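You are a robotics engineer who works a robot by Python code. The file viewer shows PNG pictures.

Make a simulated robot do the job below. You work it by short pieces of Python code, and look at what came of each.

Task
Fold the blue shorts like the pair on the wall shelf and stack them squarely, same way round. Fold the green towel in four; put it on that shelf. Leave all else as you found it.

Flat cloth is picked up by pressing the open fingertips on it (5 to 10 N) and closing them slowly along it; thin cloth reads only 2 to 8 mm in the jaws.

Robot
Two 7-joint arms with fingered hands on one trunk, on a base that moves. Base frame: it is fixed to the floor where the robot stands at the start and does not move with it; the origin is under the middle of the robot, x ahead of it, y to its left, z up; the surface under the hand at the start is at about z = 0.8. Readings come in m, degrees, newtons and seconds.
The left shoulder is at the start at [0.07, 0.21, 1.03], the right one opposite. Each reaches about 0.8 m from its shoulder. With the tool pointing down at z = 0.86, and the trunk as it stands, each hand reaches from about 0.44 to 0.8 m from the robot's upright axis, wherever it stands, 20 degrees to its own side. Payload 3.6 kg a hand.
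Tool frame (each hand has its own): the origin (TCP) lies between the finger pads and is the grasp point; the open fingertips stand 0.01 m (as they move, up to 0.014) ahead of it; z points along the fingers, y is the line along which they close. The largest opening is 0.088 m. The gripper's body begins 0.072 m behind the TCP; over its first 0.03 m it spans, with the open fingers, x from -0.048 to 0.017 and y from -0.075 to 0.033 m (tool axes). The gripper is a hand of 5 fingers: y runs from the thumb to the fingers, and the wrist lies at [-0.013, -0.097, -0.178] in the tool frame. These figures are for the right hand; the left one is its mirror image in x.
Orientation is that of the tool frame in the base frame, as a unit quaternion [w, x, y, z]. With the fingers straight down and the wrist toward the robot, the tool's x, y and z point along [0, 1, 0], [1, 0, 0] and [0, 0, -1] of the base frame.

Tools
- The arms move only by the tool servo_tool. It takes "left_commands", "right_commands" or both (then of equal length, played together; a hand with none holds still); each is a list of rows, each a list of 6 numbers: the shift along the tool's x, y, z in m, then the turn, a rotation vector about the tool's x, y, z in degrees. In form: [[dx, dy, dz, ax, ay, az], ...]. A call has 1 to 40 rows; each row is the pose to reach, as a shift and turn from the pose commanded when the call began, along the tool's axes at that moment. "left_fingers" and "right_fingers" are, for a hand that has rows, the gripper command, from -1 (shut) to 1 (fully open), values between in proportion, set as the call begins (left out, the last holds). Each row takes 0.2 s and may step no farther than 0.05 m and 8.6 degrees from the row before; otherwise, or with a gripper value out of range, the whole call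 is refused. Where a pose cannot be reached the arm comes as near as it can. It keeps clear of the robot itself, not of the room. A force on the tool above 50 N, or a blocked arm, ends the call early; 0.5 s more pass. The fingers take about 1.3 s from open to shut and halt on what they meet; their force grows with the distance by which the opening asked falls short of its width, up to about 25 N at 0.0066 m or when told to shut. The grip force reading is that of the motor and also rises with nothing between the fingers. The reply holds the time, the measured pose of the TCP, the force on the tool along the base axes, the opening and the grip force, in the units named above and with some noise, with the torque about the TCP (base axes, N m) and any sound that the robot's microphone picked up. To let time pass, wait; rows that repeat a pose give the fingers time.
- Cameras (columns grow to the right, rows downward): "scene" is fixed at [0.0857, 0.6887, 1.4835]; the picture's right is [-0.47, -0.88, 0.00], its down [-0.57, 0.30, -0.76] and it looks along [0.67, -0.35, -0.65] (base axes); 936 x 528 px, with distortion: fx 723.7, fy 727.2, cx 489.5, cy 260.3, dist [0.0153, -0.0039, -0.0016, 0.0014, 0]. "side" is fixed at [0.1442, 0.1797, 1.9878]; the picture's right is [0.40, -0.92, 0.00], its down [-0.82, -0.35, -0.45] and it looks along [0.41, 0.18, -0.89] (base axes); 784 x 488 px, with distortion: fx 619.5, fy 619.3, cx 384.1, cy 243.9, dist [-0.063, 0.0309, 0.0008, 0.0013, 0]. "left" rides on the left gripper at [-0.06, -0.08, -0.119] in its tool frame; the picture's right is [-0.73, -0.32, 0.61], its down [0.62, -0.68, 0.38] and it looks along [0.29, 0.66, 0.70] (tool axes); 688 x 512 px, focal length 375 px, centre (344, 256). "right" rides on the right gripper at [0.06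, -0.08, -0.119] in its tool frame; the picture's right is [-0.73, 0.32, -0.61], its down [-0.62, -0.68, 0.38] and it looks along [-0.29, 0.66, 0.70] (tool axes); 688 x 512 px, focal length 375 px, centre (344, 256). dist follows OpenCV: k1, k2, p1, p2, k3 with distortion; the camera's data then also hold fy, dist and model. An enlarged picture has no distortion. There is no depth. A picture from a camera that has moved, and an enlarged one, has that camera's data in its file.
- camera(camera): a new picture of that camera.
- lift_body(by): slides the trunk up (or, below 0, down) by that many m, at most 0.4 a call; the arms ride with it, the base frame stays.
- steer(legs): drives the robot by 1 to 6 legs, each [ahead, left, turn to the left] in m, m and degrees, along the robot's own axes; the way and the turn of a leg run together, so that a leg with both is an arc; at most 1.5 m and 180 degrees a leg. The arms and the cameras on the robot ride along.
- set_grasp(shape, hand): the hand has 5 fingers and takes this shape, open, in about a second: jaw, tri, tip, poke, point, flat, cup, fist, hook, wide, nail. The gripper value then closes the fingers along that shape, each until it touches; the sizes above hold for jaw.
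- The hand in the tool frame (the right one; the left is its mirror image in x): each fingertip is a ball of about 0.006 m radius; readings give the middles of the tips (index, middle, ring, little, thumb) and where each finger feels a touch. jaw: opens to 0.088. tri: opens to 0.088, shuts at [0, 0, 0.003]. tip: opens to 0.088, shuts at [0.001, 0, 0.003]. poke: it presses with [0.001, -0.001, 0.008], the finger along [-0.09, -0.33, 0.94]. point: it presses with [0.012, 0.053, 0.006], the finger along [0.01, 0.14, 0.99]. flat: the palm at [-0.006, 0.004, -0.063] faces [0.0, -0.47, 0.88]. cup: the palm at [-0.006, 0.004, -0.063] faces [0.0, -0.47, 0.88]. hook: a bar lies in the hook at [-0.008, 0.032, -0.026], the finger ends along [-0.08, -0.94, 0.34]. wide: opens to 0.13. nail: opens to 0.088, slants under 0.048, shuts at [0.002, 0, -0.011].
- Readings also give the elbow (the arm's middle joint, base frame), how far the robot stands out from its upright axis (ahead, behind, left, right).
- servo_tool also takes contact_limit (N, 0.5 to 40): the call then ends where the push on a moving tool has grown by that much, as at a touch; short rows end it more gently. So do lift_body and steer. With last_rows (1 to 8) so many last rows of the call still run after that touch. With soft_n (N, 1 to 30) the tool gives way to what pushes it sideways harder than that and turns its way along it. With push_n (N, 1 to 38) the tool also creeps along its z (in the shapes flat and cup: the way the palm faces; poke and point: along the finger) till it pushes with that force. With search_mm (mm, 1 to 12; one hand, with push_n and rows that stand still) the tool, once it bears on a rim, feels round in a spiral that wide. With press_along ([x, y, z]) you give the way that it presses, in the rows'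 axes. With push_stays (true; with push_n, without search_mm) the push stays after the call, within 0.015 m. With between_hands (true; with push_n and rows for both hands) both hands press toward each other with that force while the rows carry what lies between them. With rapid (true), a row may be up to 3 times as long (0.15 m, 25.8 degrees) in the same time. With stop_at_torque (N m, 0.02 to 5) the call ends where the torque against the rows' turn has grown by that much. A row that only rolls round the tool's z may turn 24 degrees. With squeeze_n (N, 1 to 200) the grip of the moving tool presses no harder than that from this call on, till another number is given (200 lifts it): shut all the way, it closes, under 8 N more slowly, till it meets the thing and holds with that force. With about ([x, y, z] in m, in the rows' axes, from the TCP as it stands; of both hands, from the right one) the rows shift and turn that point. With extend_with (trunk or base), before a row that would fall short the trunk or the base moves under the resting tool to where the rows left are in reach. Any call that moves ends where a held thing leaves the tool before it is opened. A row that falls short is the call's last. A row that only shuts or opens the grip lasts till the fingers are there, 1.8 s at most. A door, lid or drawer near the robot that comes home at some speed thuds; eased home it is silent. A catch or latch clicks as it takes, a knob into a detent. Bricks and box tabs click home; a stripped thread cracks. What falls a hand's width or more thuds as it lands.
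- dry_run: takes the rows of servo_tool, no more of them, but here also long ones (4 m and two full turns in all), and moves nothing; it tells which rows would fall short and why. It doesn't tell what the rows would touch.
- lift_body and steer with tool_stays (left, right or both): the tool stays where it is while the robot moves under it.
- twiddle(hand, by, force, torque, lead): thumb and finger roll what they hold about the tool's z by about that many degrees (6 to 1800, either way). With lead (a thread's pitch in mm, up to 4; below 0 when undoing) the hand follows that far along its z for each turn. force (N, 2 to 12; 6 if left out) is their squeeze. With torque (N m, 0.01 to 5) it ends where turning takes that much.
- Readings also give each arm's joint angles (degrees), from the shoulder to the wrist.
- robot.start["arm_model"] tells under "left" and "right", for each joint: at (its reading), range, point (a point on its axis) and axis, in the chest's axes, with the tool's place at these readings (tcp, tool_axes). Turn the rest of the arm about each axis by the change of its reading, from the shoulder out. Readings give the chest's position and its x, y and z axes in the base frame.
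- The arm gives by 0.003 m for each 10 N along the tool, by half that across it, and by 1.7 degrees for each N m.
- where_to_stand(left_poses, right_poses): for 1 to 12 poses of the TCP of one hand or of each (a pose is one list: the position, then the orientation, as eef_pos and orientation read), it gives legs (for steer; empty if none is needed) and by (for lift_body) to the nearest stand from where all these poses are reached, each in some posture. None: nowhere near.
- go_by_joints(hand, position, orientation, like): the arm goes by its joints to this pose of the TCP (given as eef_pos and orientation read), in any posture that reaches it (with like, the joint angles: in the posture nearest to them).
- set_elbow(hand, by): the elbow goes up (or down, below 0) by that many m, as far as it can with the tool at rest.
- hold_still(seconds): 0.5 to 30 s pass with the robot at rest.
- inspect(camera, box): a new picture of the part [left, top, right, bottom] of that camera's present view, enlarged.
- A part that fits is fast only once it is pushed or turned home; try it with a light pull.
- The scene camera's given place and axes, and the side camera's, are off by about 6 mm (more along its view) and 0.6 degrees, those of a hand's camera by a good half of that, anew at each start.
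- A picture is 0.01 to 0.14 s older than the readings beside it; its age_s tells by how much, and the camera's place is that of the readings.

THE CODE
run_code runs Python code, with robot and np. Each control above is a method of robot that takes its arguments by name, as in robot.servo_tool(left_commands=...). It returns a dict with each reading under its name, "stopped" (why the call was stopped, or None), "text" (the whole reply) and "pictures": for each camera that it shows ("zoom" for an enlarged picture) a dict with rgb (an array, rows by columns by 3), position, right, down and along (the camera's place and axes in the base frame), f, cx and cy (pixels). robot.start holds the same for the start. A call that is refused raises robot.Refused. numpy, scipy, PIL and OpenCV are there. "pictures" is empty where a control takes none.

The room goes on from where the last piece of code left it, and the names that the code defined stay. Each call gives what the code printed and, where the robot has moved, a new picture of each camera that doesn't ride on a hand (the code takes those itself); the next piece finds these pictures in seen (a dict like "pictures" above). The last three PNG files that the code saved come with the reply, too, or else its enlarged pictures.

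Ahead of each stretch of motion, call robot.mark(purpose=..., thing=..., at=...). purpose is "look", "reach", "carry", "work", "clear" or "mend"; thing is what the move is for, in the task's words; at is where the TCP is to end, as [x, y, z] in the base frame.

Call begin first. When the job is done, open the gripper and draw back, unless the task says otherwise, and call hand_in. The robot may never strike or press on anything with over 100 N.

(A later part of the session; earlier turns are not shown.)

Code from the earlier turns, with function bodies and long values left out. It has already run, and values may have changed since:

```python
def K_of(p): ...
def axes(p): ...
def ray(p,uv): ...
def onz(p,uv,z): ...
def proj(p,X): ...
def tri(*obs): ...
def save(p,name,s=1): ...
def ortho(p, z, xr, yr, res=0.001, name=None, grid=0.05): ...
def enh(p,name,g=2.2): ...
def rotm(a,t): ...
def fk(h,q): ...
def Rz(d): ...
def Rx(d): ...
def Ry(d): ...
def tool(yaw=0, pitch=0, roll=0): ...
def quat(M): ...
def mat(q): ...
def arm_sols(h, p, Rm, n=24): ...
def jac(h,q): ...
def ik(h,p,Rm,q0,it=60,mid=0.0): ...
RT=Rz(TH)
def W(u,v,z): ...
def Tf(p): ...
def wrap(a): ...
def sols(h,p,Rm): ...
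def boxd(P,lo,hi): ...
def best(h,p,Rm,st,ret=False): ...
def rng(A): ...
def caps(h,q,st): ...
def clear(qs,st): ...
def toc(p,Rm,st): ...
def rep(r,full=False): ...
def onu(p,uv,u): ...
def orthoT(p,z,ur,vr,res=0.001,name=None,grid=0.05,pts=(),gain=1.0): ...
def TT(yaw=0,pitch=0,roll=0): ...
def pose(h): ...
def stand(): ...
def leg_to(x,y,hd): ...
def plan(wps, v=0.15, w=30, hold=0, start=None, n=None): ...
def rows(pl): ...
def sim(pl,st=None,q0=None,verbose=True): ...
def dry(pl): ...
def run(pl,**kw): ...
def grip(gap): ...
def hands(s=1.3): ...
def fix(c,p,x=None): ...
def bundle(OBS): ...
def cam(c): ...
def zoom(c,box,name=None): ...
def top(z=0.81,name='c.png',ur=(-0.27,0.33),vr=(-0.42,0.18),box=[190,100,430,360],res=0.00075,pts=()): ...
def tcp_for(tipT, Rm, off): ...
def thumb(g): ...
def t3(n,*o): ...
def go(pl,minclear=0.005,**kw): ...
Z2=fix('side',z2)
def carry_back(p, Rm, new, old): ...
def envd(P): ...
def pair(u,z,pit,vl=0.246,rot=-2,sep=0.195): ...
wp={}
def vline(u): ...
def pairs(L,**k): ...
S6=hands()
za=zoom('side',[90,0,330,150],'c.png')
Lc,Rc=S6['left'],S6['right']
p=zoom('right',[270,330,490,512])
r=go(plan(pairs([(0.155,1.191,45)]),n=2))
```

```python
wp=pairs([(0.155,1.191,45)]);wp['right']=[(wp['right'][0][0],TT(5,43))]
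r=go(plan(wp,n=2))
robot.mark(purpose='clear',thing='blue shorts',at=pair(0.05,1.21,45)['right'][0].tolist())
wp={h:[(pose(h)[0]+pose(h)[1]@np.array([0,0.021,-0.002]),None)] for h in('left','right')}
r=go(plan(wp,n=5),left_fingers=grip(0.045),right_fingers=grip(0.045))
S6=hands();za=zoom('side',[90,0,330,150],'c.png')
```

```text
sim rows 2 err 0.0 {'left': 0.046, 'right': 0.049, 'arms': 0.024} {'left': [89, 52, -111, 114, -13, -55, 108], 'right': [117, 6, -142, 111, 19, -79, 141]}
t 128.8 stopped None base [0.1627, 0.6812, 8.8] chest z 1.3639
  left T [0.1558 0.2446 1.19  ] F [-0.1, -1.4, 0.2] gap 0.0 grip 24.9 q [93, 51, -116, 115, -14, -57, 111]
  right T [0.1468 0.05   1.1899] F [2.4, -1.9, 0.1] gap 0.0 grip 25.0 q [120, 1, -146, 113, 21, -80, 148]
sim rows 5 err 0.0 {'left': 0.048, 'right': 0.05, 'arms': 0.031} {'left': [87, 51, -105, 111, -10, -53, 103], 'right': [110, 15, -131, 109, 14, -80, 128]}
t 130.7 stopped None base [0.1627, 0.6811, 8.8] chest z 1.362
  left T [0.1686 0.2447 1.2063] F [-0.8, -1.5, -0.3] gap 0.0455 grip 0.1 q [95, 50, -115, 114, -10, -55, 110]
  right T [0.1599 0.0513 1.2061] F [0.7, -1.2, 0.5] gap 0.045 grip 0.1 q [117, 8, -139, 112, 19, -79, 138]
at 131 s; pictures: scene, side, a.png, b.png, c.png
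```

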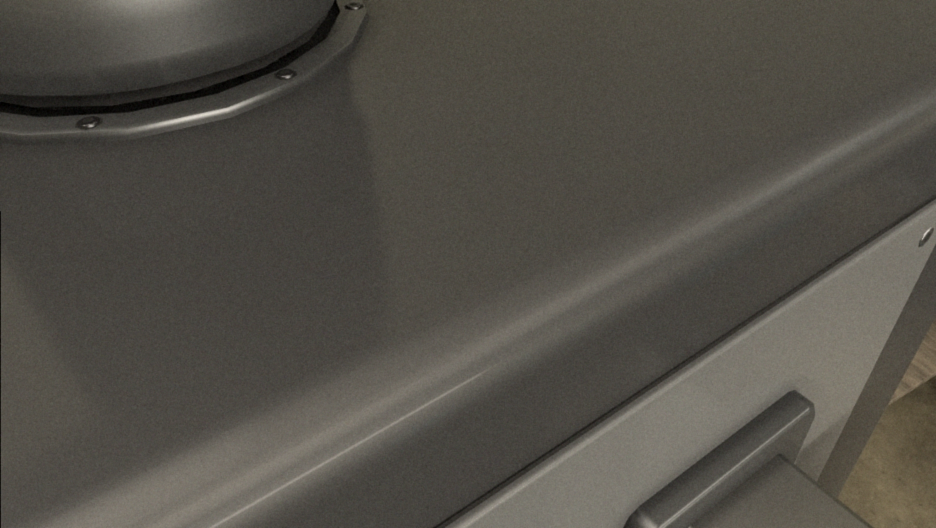

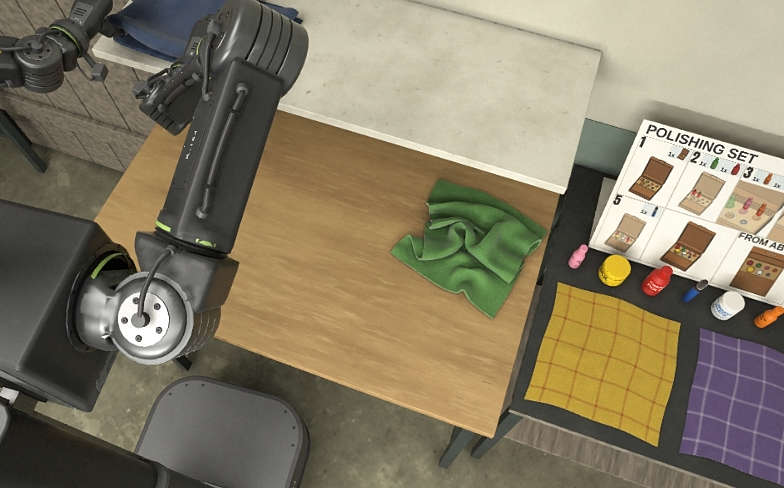

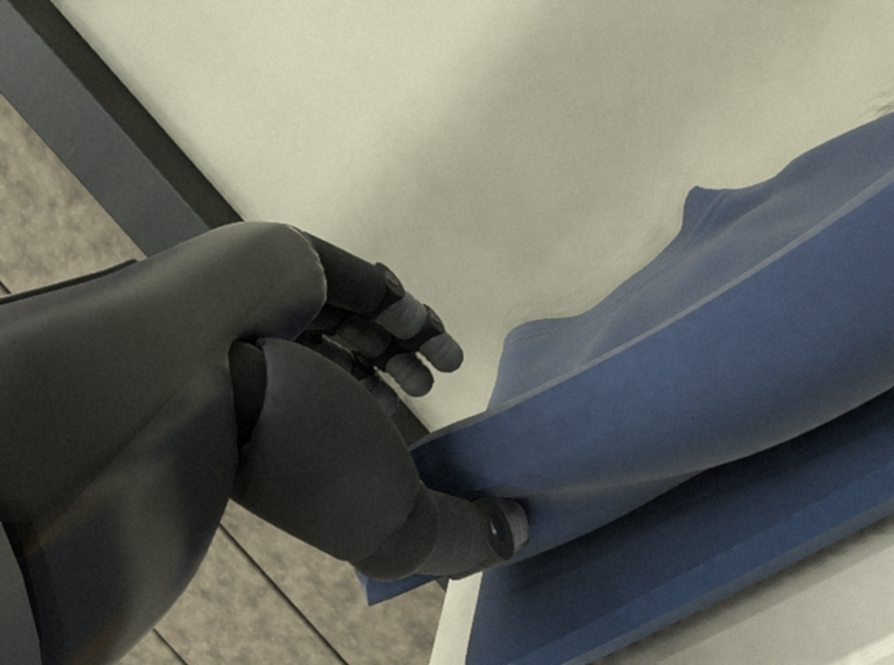

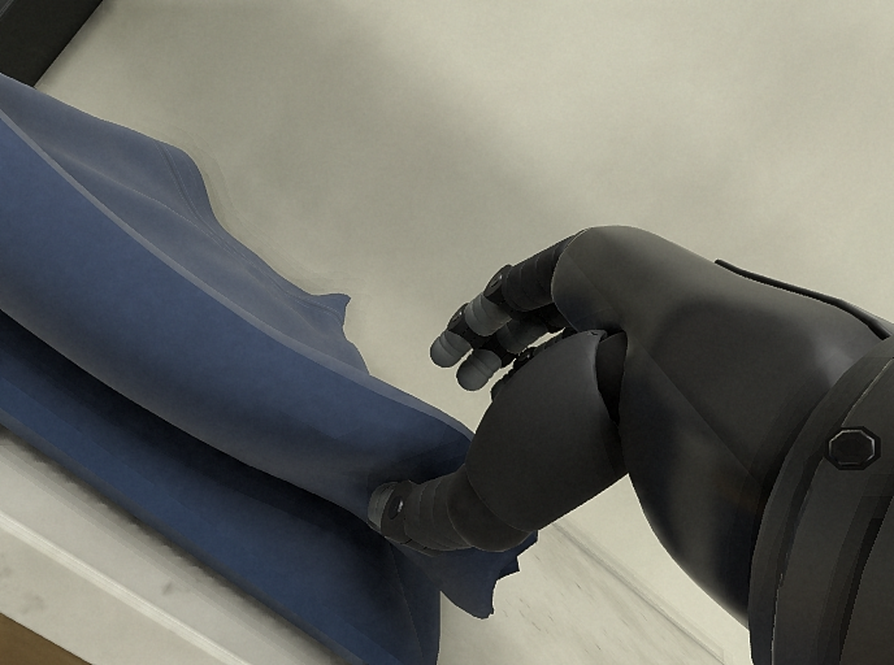

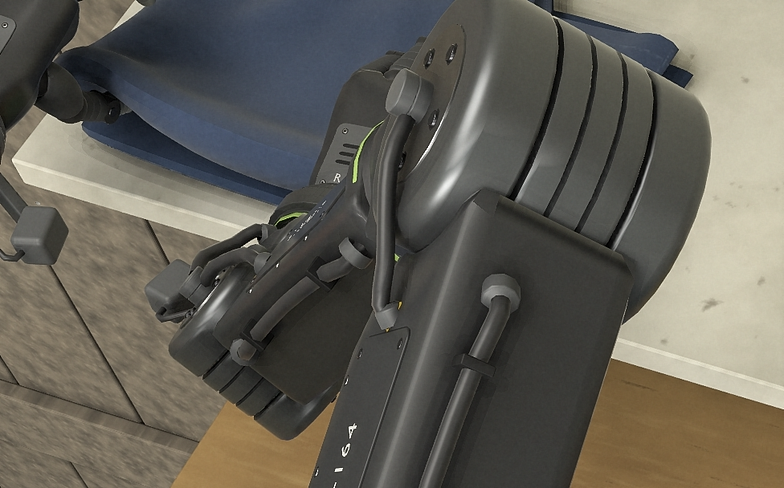

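```python
st0=stand();d=RT@np.array([-0.12,0,0])
r=robot.steer(legs=[leg_to(st0[0]+d[0],st0[1]+d[1],st0[2])]);rep(r)
S6=hands();za=zoom('side',[90,0,330,150],'c.png')
```

```text
t 132.7 stopped None base [0.0467, 0.6765, 9.0] chest z 1.362
  left T [0.0514 0.2459 1.205 ] F [-0.4, -1.4, 0.6] gap 0.0453 grip 0.0 q [95, 50, -115, 113, -10, -55, 110]
  right T [0.043  0.0526 1.2046] F [0.9, -2.1, 0.9] gap 0.0449 grip 0.1 q [117, 8, -139, 111, 19, -79, 138]
at 133 s; pictures: scene, side, a.png, b.png, c.png
```

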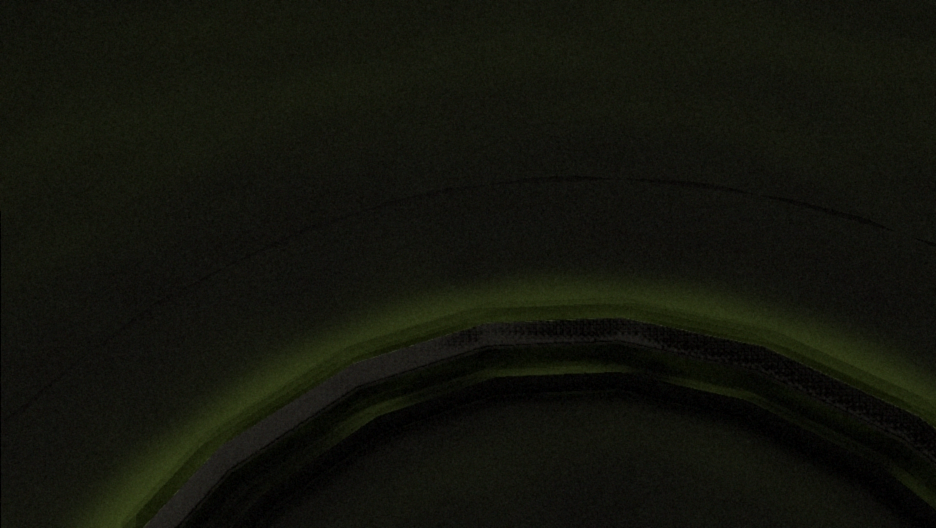

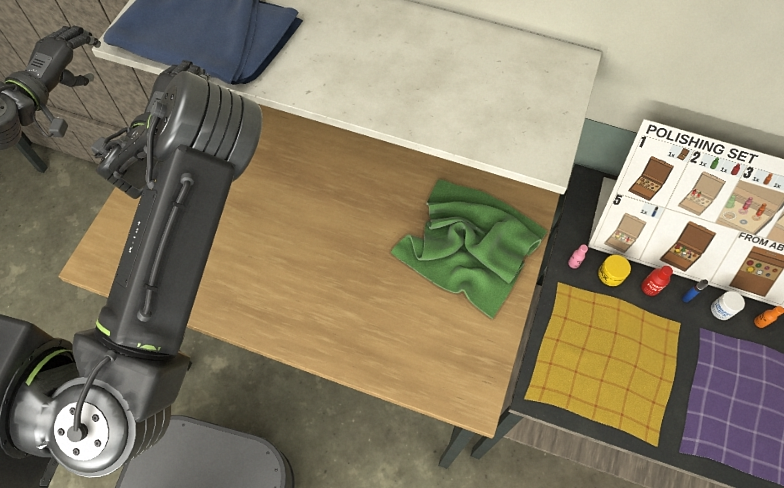

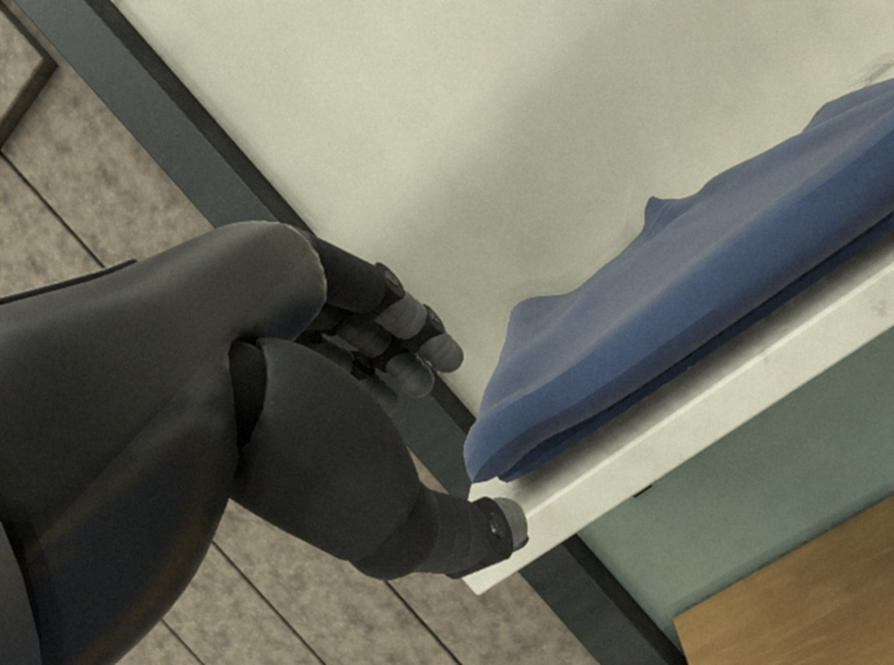

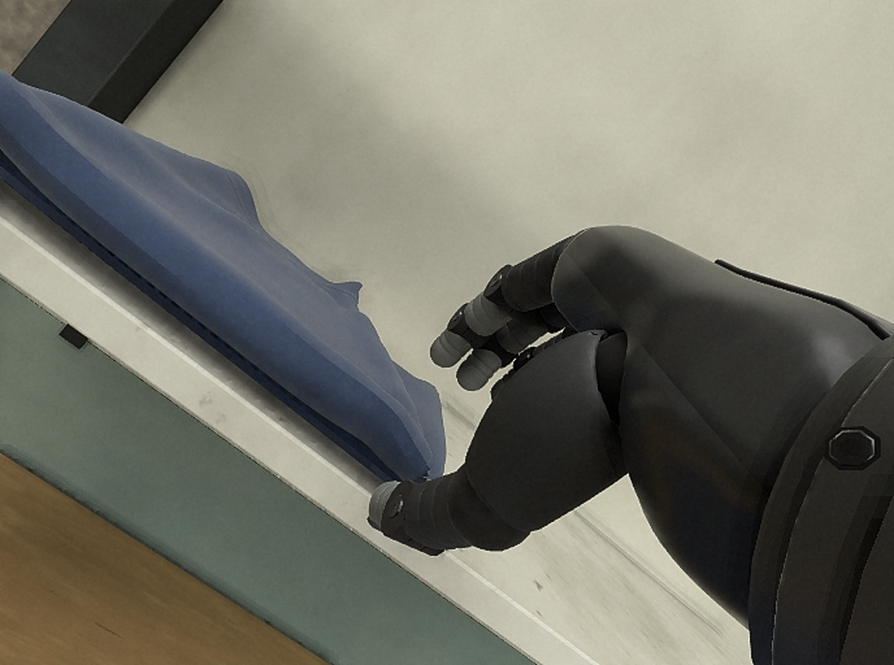

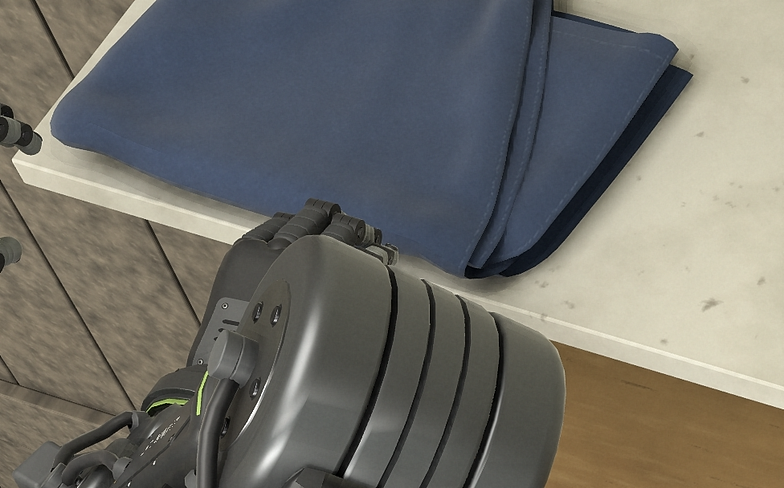

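```python
def duo(c,yaw,z,pit,sep):
    e2=Rz(yaw)@np.array([0,1,0]);c=np.array([c[0],c[1],z])
    return {'left':(W(*(c+e2*sep/2)),TT(yaw,pit)),'right':(W(*(c-e2*sep/2)),TT(yaw,pit))}
def score(P,st):
    b={h:best(h,*P[h],st,True) for h in P}
    if any(b[h][1] is None for h in b): return -1.0
    a=clear({h:b[h][1] for h in b},st)['arms']
    return round(float(min(b['left'][0],b['right'][0],(a+0.02)/0.03)),2)
pick={'left':(W(0.090,-0.334,0.812),TT(-16)),'right':(W(0.036,-0.526,0.812),TT(-14))}
for psi,c in ((-25,(-0.06,-0.27)),(-30,(-0.06,-0.3))):
  e1=(Rz(psi)@[1,0,0])[:2];c=np.array(c)
  for st3 in ((0.0,0.22,10),(0.0,0.28,0),(-0.03,0.25,5),(0.03,0.15,20),(0.06,0.12,30),(0.05,0.18,25)):
    for tz in (1.2,):
      st=st3+(tz,)
      o=[score(pick,st),score(duo(c-0.09*e1,psi,1.27,40,0.222),st),score(duo(c+0.1*e1,psi,1.03,15,0.222),st),score(duo(c-0.09*e1,psi,0.825,15,0.222),st),'C',score(duo(c,psi+90,0.815,0,0.17),st),score(duo(c,psi+70,1.0,15,0.17),st)]
      print(psi,st,o)
```

```text
-25 (0.0, 0.22, 10, 1.2) [-1.0, -1.0, 0.7, -1.0, 'C', -1.0, 0.29]
-25 (0.0, 0.28, 0, 1.2) [-1.0, 0.0, 0.88, -2.03, 'C', -1.0, 0.13]
-25 (-0.03, 0.25, 5, 1.2) [-1.0, 0.22, 0.84, 0.13, 'C', -1.0, 0.25]
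-25 (0.03, 0.15, 20, 1.2) [-1.0, -1.0, 0.38, -1.0, 'C', 0.37, 0.4]
-25 (0.06, 0.12, 30, 1.2) [-1.0, -1.0, 0.23, -1.0, 'C', 0.4, 0.4]
-25 (0.05, 0.18, 25, 1.2) [-1.0, -1.0, 0.21, -1.0, 'C', 0.37, 0.37]
-30 (0.0, 0.22, 10, 1.2) [-1.0, -1.0, 0.56, -1.0, 'C', 0.37, 0.4]
-30 (0.0, 0.28, 0, 1.2) [-1.0, -1.0, 0.73, -2.39, 'C', -1.0, 0.17]
-30 (-0.03, 0.25, 5, 1.2) [-1.0, -1.0, 0.69, 0.02, 'C', -1.0, 0.37]
-30 (0.03, 0.15, 20, 1.2) [-1.0, -1.0, 0.26, -1.0, 'C', 0.4, 0.4]
-30 (0.06, 0.12, 30, 1.2) [-1.0, -1.0, 0.13, -1.0, 'C', 0.4, 0.4]
-30 (0.05, 0.18, 25, 1.2) [-1.0, -1.0, 0.07, -1.0, 'C', 0.4, 0.37]
at 133 s; pictures: none, as the robot has not moved
```

```python
import itertools
def basegap(st):
    # rounded-square base against the table legs and the neighbour table
    o=9
    for leg in ((0.395,0.985),(0.45,0.093),(0.51,0.01)):
        d=(Rz(-st[2])@np.array([leg[0]-st[0],leg[1]-st[1],0]))[:2];q=np.abs(d)-0.14
        o=min(o,np.linalg.norm(np.maximum(q,0))-0.11-0.022)
    return o
def search(Ps,bxs,bys,hds,tzs,top=5):
    res=[]
    for st in itertools.product(bxs,bys,hds,tzs):
        if basegap(st)<0.035: continue
        s=[]
        for P in Ps:
            s.append(score(P,st))
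            if s[-1]<0.1:break
        res.append((min(s),np.mean(s),st,s))
    res.sort(key=lambda x:(-x[0],-x[1]))
    for x in res[:top]:print(np.round(x[2],2).tolist(),x[3])
    return res
print('pick');search([pick],(-0.03,0.02,0.07,0.12),(0.28,0.36,0.44),(-15,-5,5),(1.1,1.2))
psi=-10;c=np.array([-0.06,-0.27]);e1=(Rz(psi)@[1,0,0])[:2]
lay=[duo(c-0.09*e1,psi,0.825,10,0.222),duo(c-0.09*e1,psi,1.27,40,0.222),duo(c+0.1*e1,psi,1.03,15,0.222)]
print('lay');search(lay,(-0.12,-0.07,-0.02),(0.36,0.44,0.52),(-12,-5),(1.15,1.25))
print('both');search([pick]+lay,(-0.08,-0.04,0.0),(0.3,0.38,0.46),(-15,-8),(1.1,1.2))
```

```text
pick
[0.02, 0.28, -5.0, 1.1] [1.47]
[0.02, 0.36, -15.0, 1.1] [1.47]
[0.02, 0.36, -5.0, 1.1] [1.47]
[0.02, 0.44, -15.0, 1.1] [1.47]
[0.07, 0.28, -15.0, 1.1] [1.47]
lay
[-0.07, 0.44, -12.0, 1.15] [1.36, 1.21, 1.54]
[-0.07, 0.36, -12.0, 1.15] [1.22, 1.18, 1.16]
[-0.07, 0.52, -5.0, 1.15] [1.38, 1.13, 1.67]
[-0.07, 0.44, -5.0, 1.15] [1.14, 1.06, 2.04]
[-0.12, 0.44, -5.0, 1.15] [1.49, 1.34, 0.98]
both
[0.0, 0.3, -8.0, 1.1] [1.47, 0.79, 0.62, 1.43]
[-0.04, 0.3, -8.0, 1.1] [0.61, 1.05, 0.83, 1.25]
[0.0, 0.38, -8.0, 1.1] [1.3, 0.71, 0.55, 1.68]
[0.0, 0.46, -15.0, 1.1] [1.1, 0.55, 0.84, 1.54]
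[0.0, 0.3, -15.0, 1.1] [1.05, 0.53, 0.69, 0.97]
at 133 s; pictures: none, as the robot has not moved
```

```python
c=np.array([-0.055,-0.27])
print('C same');search([duo(c,80,0.815,0,0.17),duo(c,70,0.99,10,0.17)],(0.02,0.07,0.12),(0.0,0.08,0.16,0.24),(25,35,45),(1.1,1.2),4)
print('C mirrored');search([duo(c,-90,0.815,0,0.17),duo(c,-75,0.99,10,0.17)],(0.02,0.07,0.12,0.17),(0.6,0.68,0.76),(-30,-40,-50),(1.1,1.2),4)
def opp(c,yaw,z,sep):
    e=Rz(yaw-90)@np.array([1,0,0]);c=np.array([c[0],c[1],z])
    return {'right':(W(*(c+e*sep/2)),TT(yaw)),'left':(W(*(c-e*sep/2)),TT(yaw-180))}
print('C opposite');search([opp(c,80,0.815,0.17),opp(c,80,0.99,0.17)],(0.02,0.07,0.12),(0.3,0.38,0.46),(-10,5,20),(1.03,1.15),4)
print('shelf');search([duo((0.32,-0.3),0,1.30,50,0.17),duo((0.19,-0.3),0,1.165,40,0.17)],(0.1,0.15),(0.35,0.42),(0,8),(1.25,1.35),3);
```

```text
C same
[0.02, 0.08, 35.0, 1.1] [0.37, 0.37]
[0.02, 0.16, 25.0, 1.1] [0.37, 0.37]
[0.02, 0.16, 35.0, 1.1] [0.37, 0.37]
[0.02, 0.16, 35.0, 1.2] [0.37, 0.37]
C mirrored
[0.02, 0.68, -30.0, 1.1] [0.33, 0.37]
[0.02, 0.76, -40.0, 1.1] [0.33, 0.37]
[0.07, 0.6, -30.0, 1.1] [0.33, 0.37]
[0.07, 0.68, -30.0, 1.1] [0.33, 0.37]
C opposite
[0.12, 0.38, 20.0, 1.03] [2.39, 0.91]
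[0.12, 0.38, 20.0, 1.15] [2.39, 0.91]
[0.12, 0.46, 5.0, 1.15] [2.39, 0.91]
[0.07, 0.38, 5.0, 1.03] [2.32, 0.91]
shelf
[0.15, 0.42, 0.0, 1.25] [0.37, 0.4]
[0.15, 0.42, 8.0, 1.25] [0.37, 0.4]
[0.15, 0.35, 0.0, 1.25] [0.37, 0.37]
at 133 s; pictures: none, as the robot has not moved
```

```python
robot.mark(purpose='reach',thing='green towel',at=W(0.036,-0.526,0.812).tolist())
r=robot.steer(legs=[leg_to(0.005,0.32,-8)]);rep(r)
r=robot.lift_body(by=-0.24);rep(r)
zs=zoom('scene',[0,0,260,200],'a.png');za=zoom('side',[90,0,330,110],'b.png')
zt=zoom('side',[370,160,570,330]);orthoT(zt,0.804,(-0.05,0.32),(-0.64,-0.25),0.0005,'c.png',grid=0.02)
```

```text
t 135.5 stopped None base [0.0021, 0.3234, -7.6] chest z 1.3621
  left T [ 0.0262 -0.2884  1.2066] F [-0.8, -0.7, 0.0] gap 0.0453 grip 0.0 q [95, 50, -115, 114, -10, -55, 110]
  right T [-0.0381 -0.471   1.206 ] F [0.5, -2.1, 0.0] gap 0.0449 grip 0.1 q [117, 8, -139, 112, 19, -79, 138]
t 138.8 stopped None base [0.0021, 0.3234, -7.6] chest z 1.1218
  left T [ 0.026  -0.2867  0.9672] F [-1.2, -0.9, 0.3] gap 0.0453 grip 0.0 q [95, 50, -114, 114, -10, -55, 109]
  right T [-0.0385 -0.4698  0.9668] F [0.9, -2.2, 0.1] gap 0.0449 grip 0.1 q [118, 8, -139, 112, 19, -79, 138]
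at 139 s; pictures: scene, side, a.png, b.png, c.png
```

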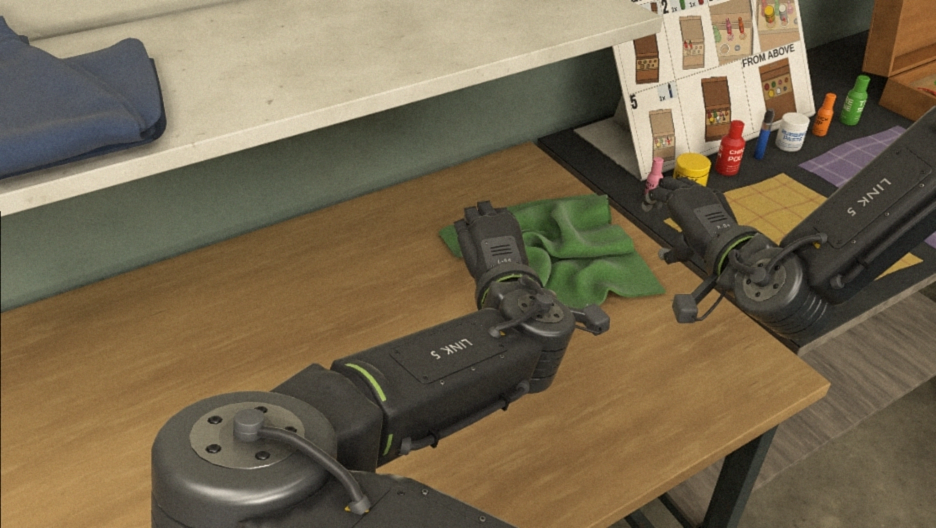

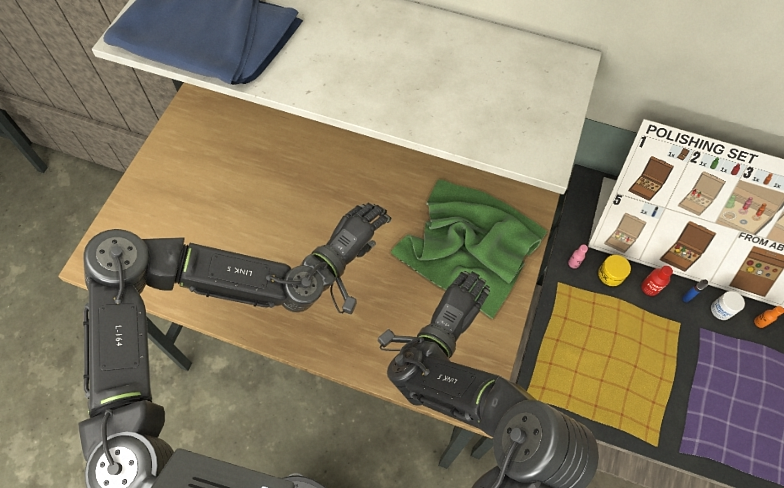

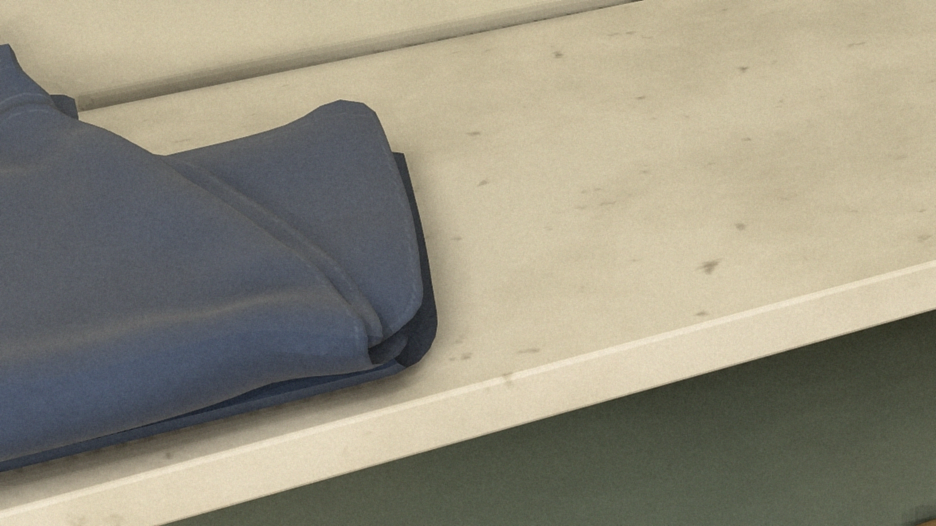

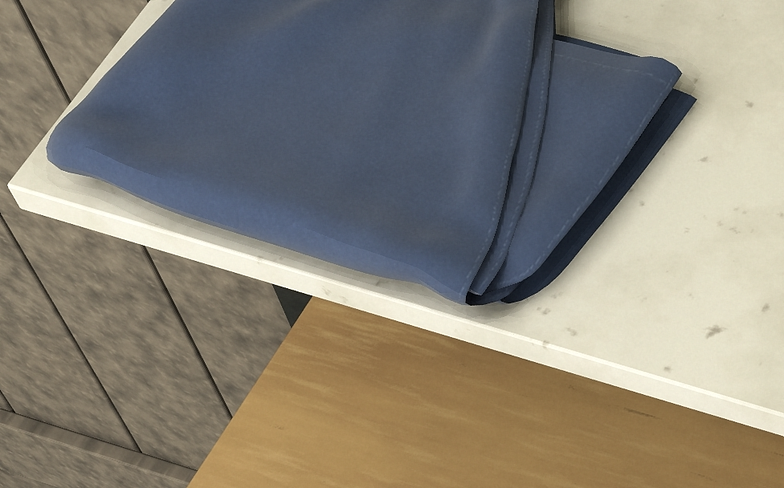

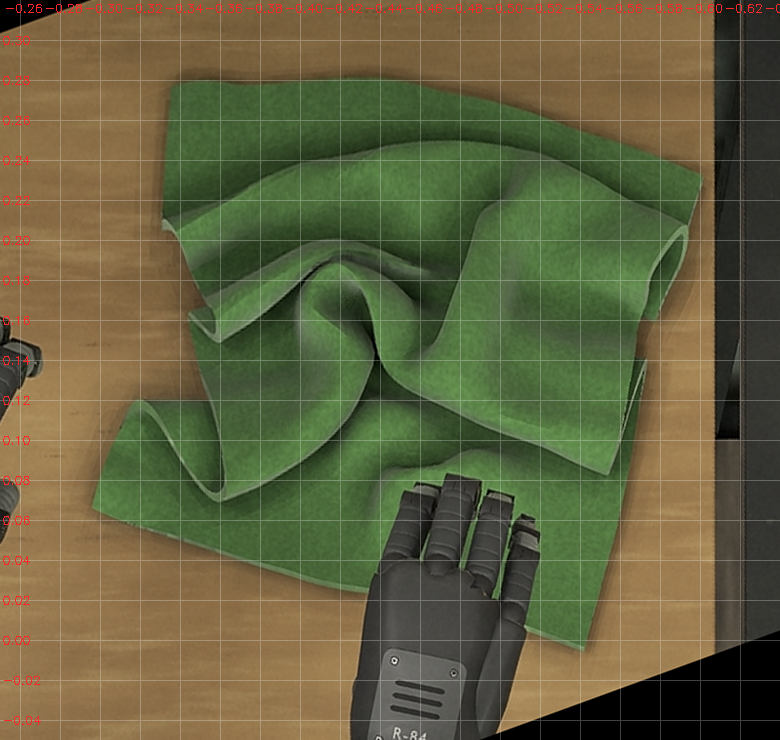

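```python
pl=plan({'left':[(W(0.055,-0.31,0.90),TT(-17,18)),(W(0.075,-0.318,0.85),TT(-19,0))],'right':[(W(0.005,-0.51,0.90),TT(-12,18)),(W(0.022,-0.526,0.85),TT(-15,0))]},v=0.13,w=32)
r=go(pl,left_fingers=grip(0.026),right_fingers=grip(0.026))
S6=hands()
zs=zoom('scene',[440,240,560,340],'c.png')
```

```text
sim rows 9 err 0.0 {'left': 0.075, 'right': 0.075, 'arms': 0.033} {'left': [90, 25, -110, 66, 72, -42, 47], 'right': [94, 16, -116, 67, 66, -51, 73]}
t 141.4 stopped None base [0.0021, 0.3234, -7.6] chest z 1.1222
  left T [ 0.0756 -0.3188  0.8487] F [0.2, -0.5, 0.0] gap 0.0254 grip 0.0 q [98, 24, -123, 69, 76, -36, 53]
  right T [ 0.0228 -0.5266  0.8495] F [1.8, -2.5, -0.4] gap 0.0277 grip 0.0 q [98, 15, -123, 70, 68, -47, 77]
at 141 s; pictures: scene, side, a.png, b.png, c.png
```

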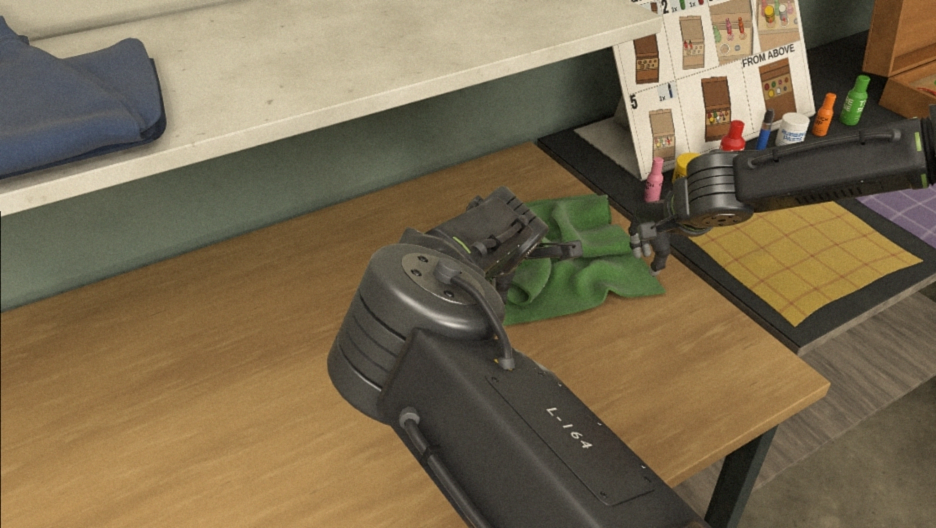

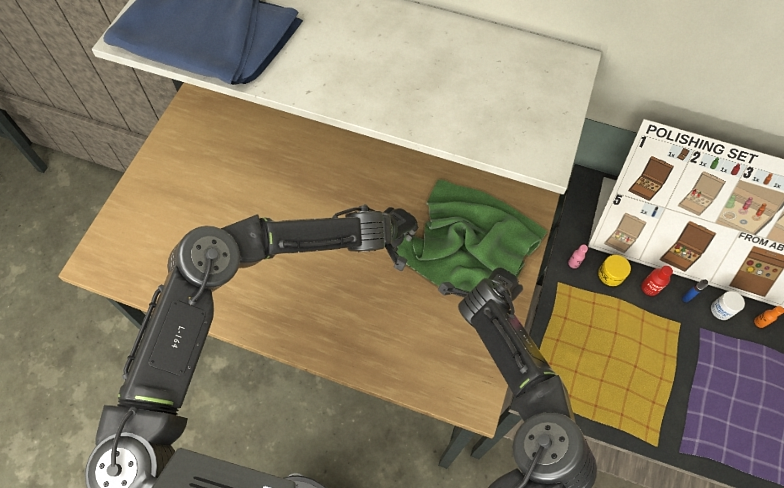

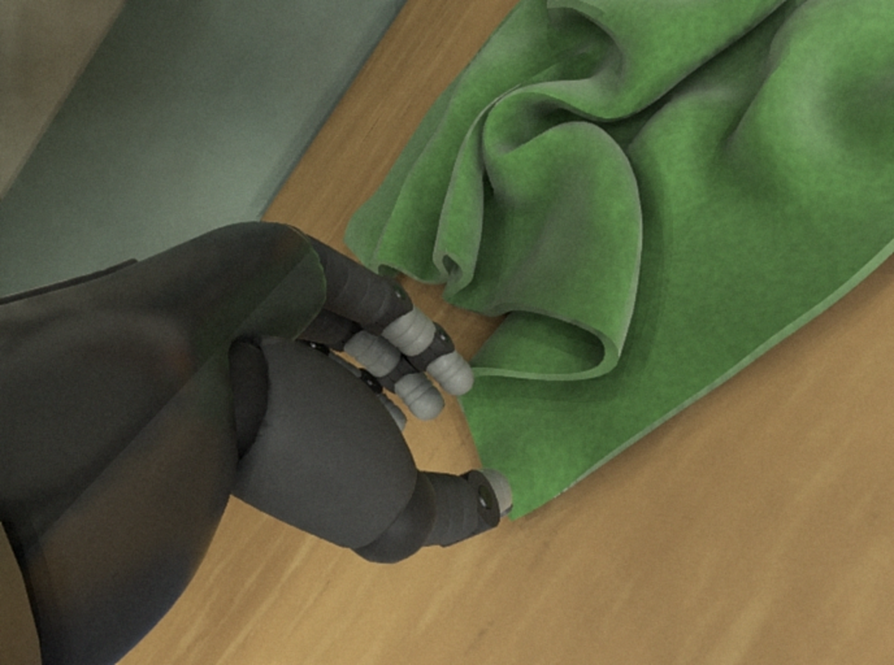

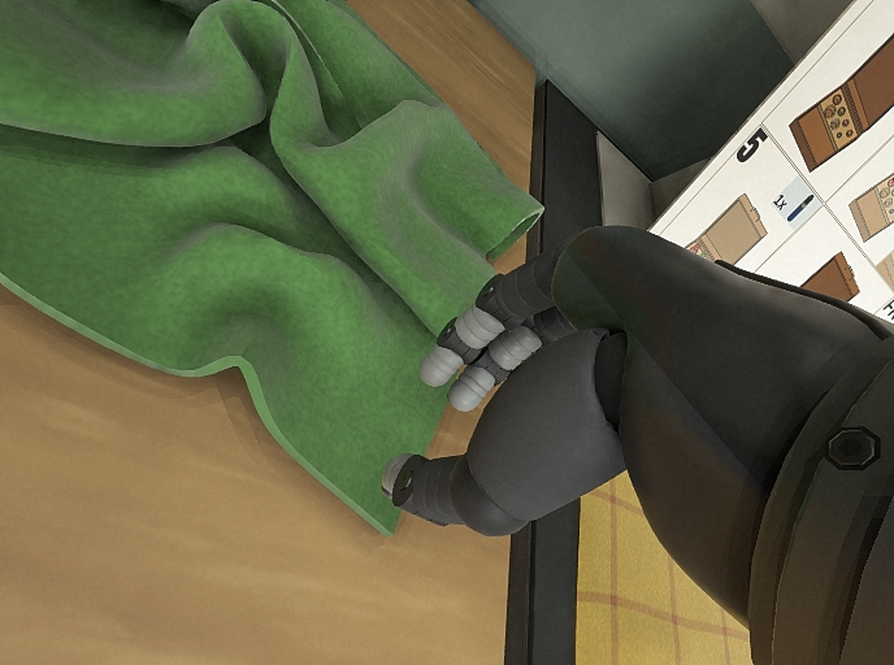

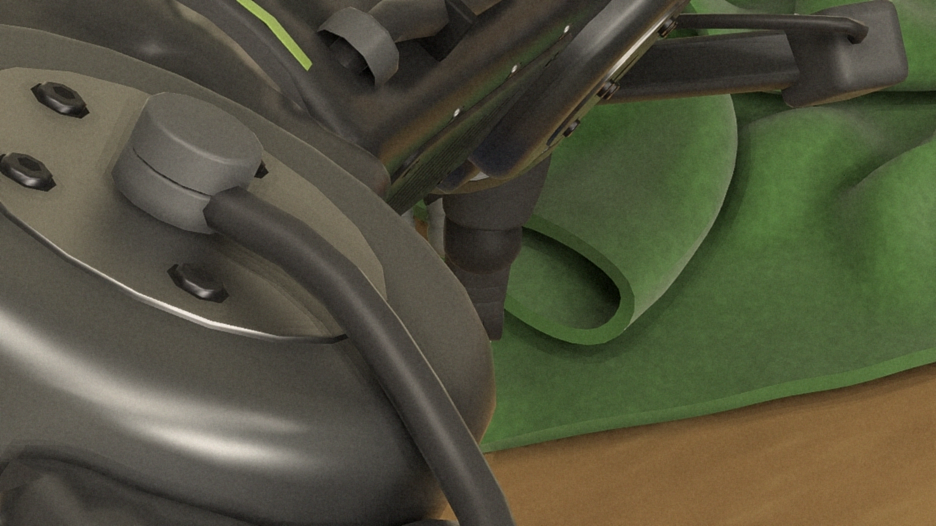

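```python
Lc,Rc=S6['left'],S6['right']
t3('curl top',(Lc,(470/1.3,371/1.3)),(zt,(215,216)))
t3('fold tip',(Lc,(608/1.3,370/1.3)),(zt,(246,287)))
cl=t3('left corner',(Lc,(514/1.3,518/1.3)),(zt,(165,263)))
cr=t3('right corner',(Rc,(391/1.3,533/1.3)),(zt,(456,452)))
print([Tf(onz(Lc,np.array(uv)/1.3,0.804)) for uv in ((514,518),(484,470),(465,415),(600,462),(700,392))])
print([Tf(onz(Rc,np.array(uv)/1.3,0.804)) for uv in ((391,533),(440,420),(290,440))])
orthoT(Lc,0.804,(0.0,0.16),(-0.42,-0.26),0.00025,'a.png',grid=0.01,pts=[(0.0665,-0.3185),(0.0975,-0.335),(0.102,-0.3215),(0.107,-0.308)])
```

```text
curl top [ 0.1087 -0.3257  0.8223] [0.0039, 0.0039]
fold tip [ 0.0703 -0.3601  0.8053] [0.0012, 0.0012]
left corner [ 0.0704 -0.2962  0.7981] [0.0001, 0.0001]
right corner [-0.0024 -0.5422  0.8065] [0.0009, 0.0009]
[array([ 0.0672, -0.298 ,  0.804 ]), array([ 0.0888, -0.3018,  0.804 ]), array([ 0.1121, -0.3119,  0.804 ]), array([ 0.0548, -0.3328,  0.804 ]), array([ 0.0432, -0.3694,  0.804 ])]
[array([-0.0009, -0.5442,  0.804 ]), array([ 0.0498, -0.5582,  0.804 ]), array([ 0.0188, -0.4975,  0.804 ])]
at 141 s; pictures: a.png
```

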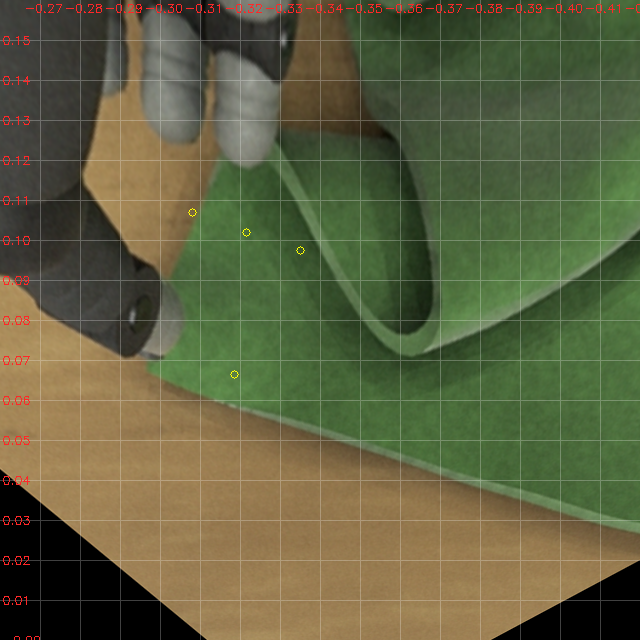

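```python
pl=plan({'left':[(W(0.081,-0.3145,0.83),TT(-10,0)),(W(0.0825,-0.3145,0.816),TT(-10,0))],'right':[(W(0.024,-0.533,0.83),TT(-15,0)),(W(0.0245,-0.533,0.816),TT(-15,0))]},v=0.06)
r=go(pl)
z6=[[0]*6]*5
r=robot.servo_tool(left_commands=z6,right_commands=z6,push_n=7);rep(r)
robot.mark(purpose='work',thing='green towel',at=W(0.0245,-0.533,0.811).tolist())
z6=[[0]*6]*7
r=robot.servo_tool(left_commands=z6,right_commands=z6,push_n=7,left_fingers=-1,right_fingers=-1);rep(r)
p=zoom('left',[270,230,500,450],'a.png');p=zoom('right',[190,230,420,450],'b.png')
```

```text
sim rows 4 err 0.0 {'left': 0.041, 'right': 0.041, 'arms': 0.039} {'left': [88, 21, -115, 61, 67, -42, 59], 'right': [89, 15, -115, 63, 62, -48, 72]}
t 142.7 stopped None base [0.0021, 0.3234, -7.6] chest z 1.1218
  left T [ 0.0831 -0.3144  0.817 ] F [-0.2, -0.5, 0.2] gap 0.0254 grip 0.1 q [92, 21, -122, 65, 69, -40, 65]
  right T [ 0.0244 -0.5323  0.816 ] F [1.1, -2.1, -1.5] gap 0.0277 grip 0.0 q [94, 14, -124, 66, 66, -45, 77]
t 144.3 stopped None base [0.0022, 0.3234, -7.6] chest z 1.1219
  left T [ 0.0823 -0.3144  0.8135] F [0.4, -0.8, 7.2] gap 0.0252 grip 0.1 q [92, 21, -122, 64, 68, -40, 65]
  right T [ 0.0248 -0.5325  0.8122] F [3.5, -2.9, 7.6] gap 0.0208 grip 1.7 q [93, 14, -124, 65, 66, -44, 77]
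t 145.8 stopped stopped in row 4 (right hand): the held thing left the tool; the commanded pose is now the measured one base [0.0021, 0.3234, -7.6] chest z 1.1217
  left T [ 0.0818 -0.3151  0.8143] F [-0.6, 0.4, 3.4] gap 0.0 grip 2.6 q [92, 21, -122, 64, 68, -40, 65]
  right T [ 0.0258 -0.5329  0.8127] F [0.9, -2.2, 3.8] gap 0.0 grip 0.0 q [93, 14, -123, 65, 66, -44, 77]
at 146 s; pictures: scene, side, a.png, b.png
```

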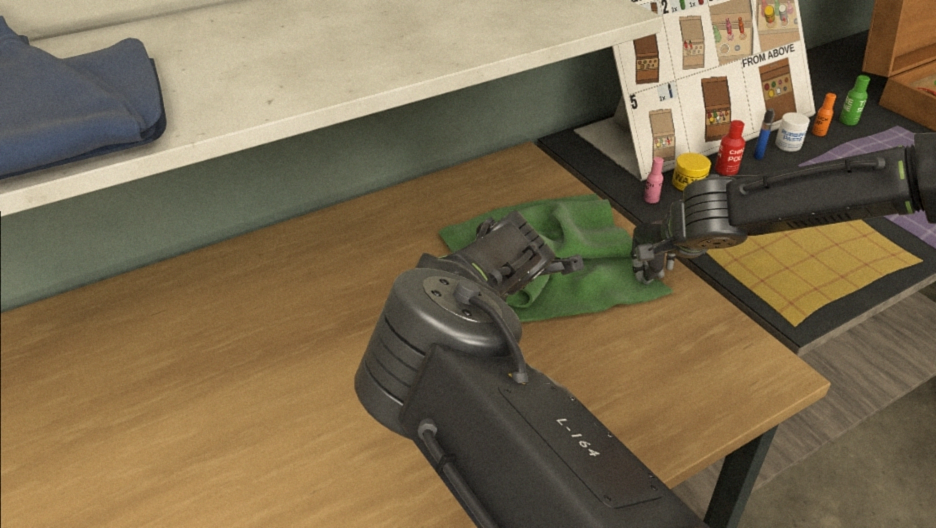

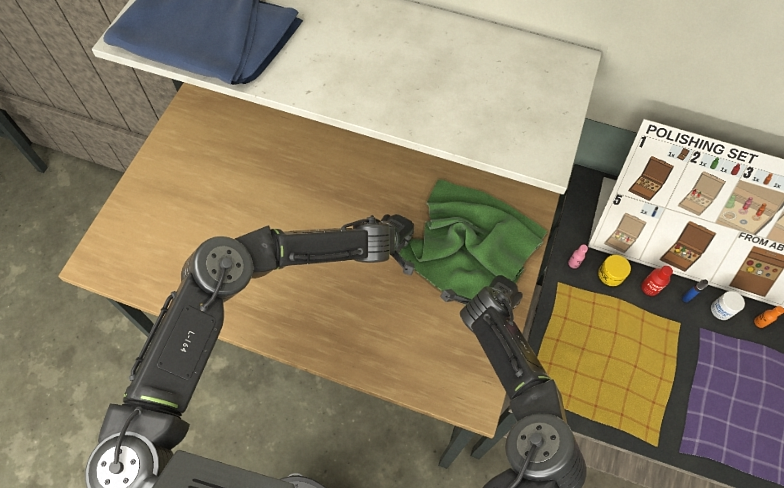

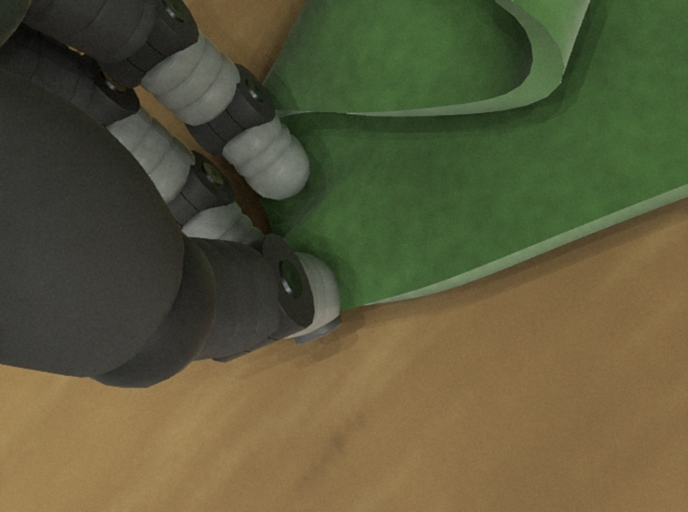

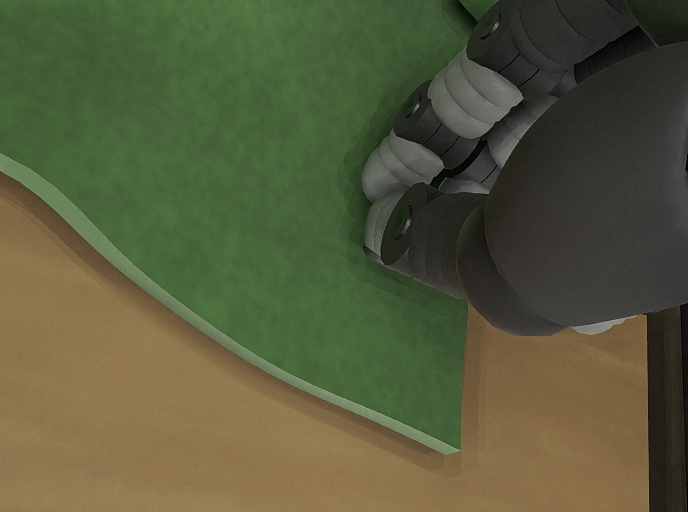

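```python
robot.mark(purpose='mend',thing='green towel',at=W(-0.04,-0.51,0.812).tolist())
wp={}
for h,dd in (('left',(-0.075,0.022,0)),('right',(-0.055,0.02,0))):
    p0,R0=pose(h);wp[h]=[(p0+RT@np.array(dd),None)]
r=go(plan(wp,v=0.055),push_n=6)
S6=hands()
```

```text
sim rows 9 err 0.0 {'left': 0.039, 'right': 0.038, 'arms': 0.036} {'left': [86, 35, -108, 89, 48, -53, 74], 'right': [86, 22, -109, 82, 50, -58, 83]}
t 148.2 stopped None base [0.0021, 0.3234, -7.6] chest z 1.1218
  left T [ 0.0087 -0.2934  0.814 ] F [1.8, -1.0, 6.5] gap 0.0 grip 25.2 q [95, 32, -122, 90, 51, -47, 84]
  right T [-0.0282 -0.5127  0.812 ] F [3.4, -3.7, 5.0] gap 0.0 grip 25.2 q [96, 19, -124, 84, 55, -51, 92]
at 148 s; pictures: scene, side, a.png, b.png
```

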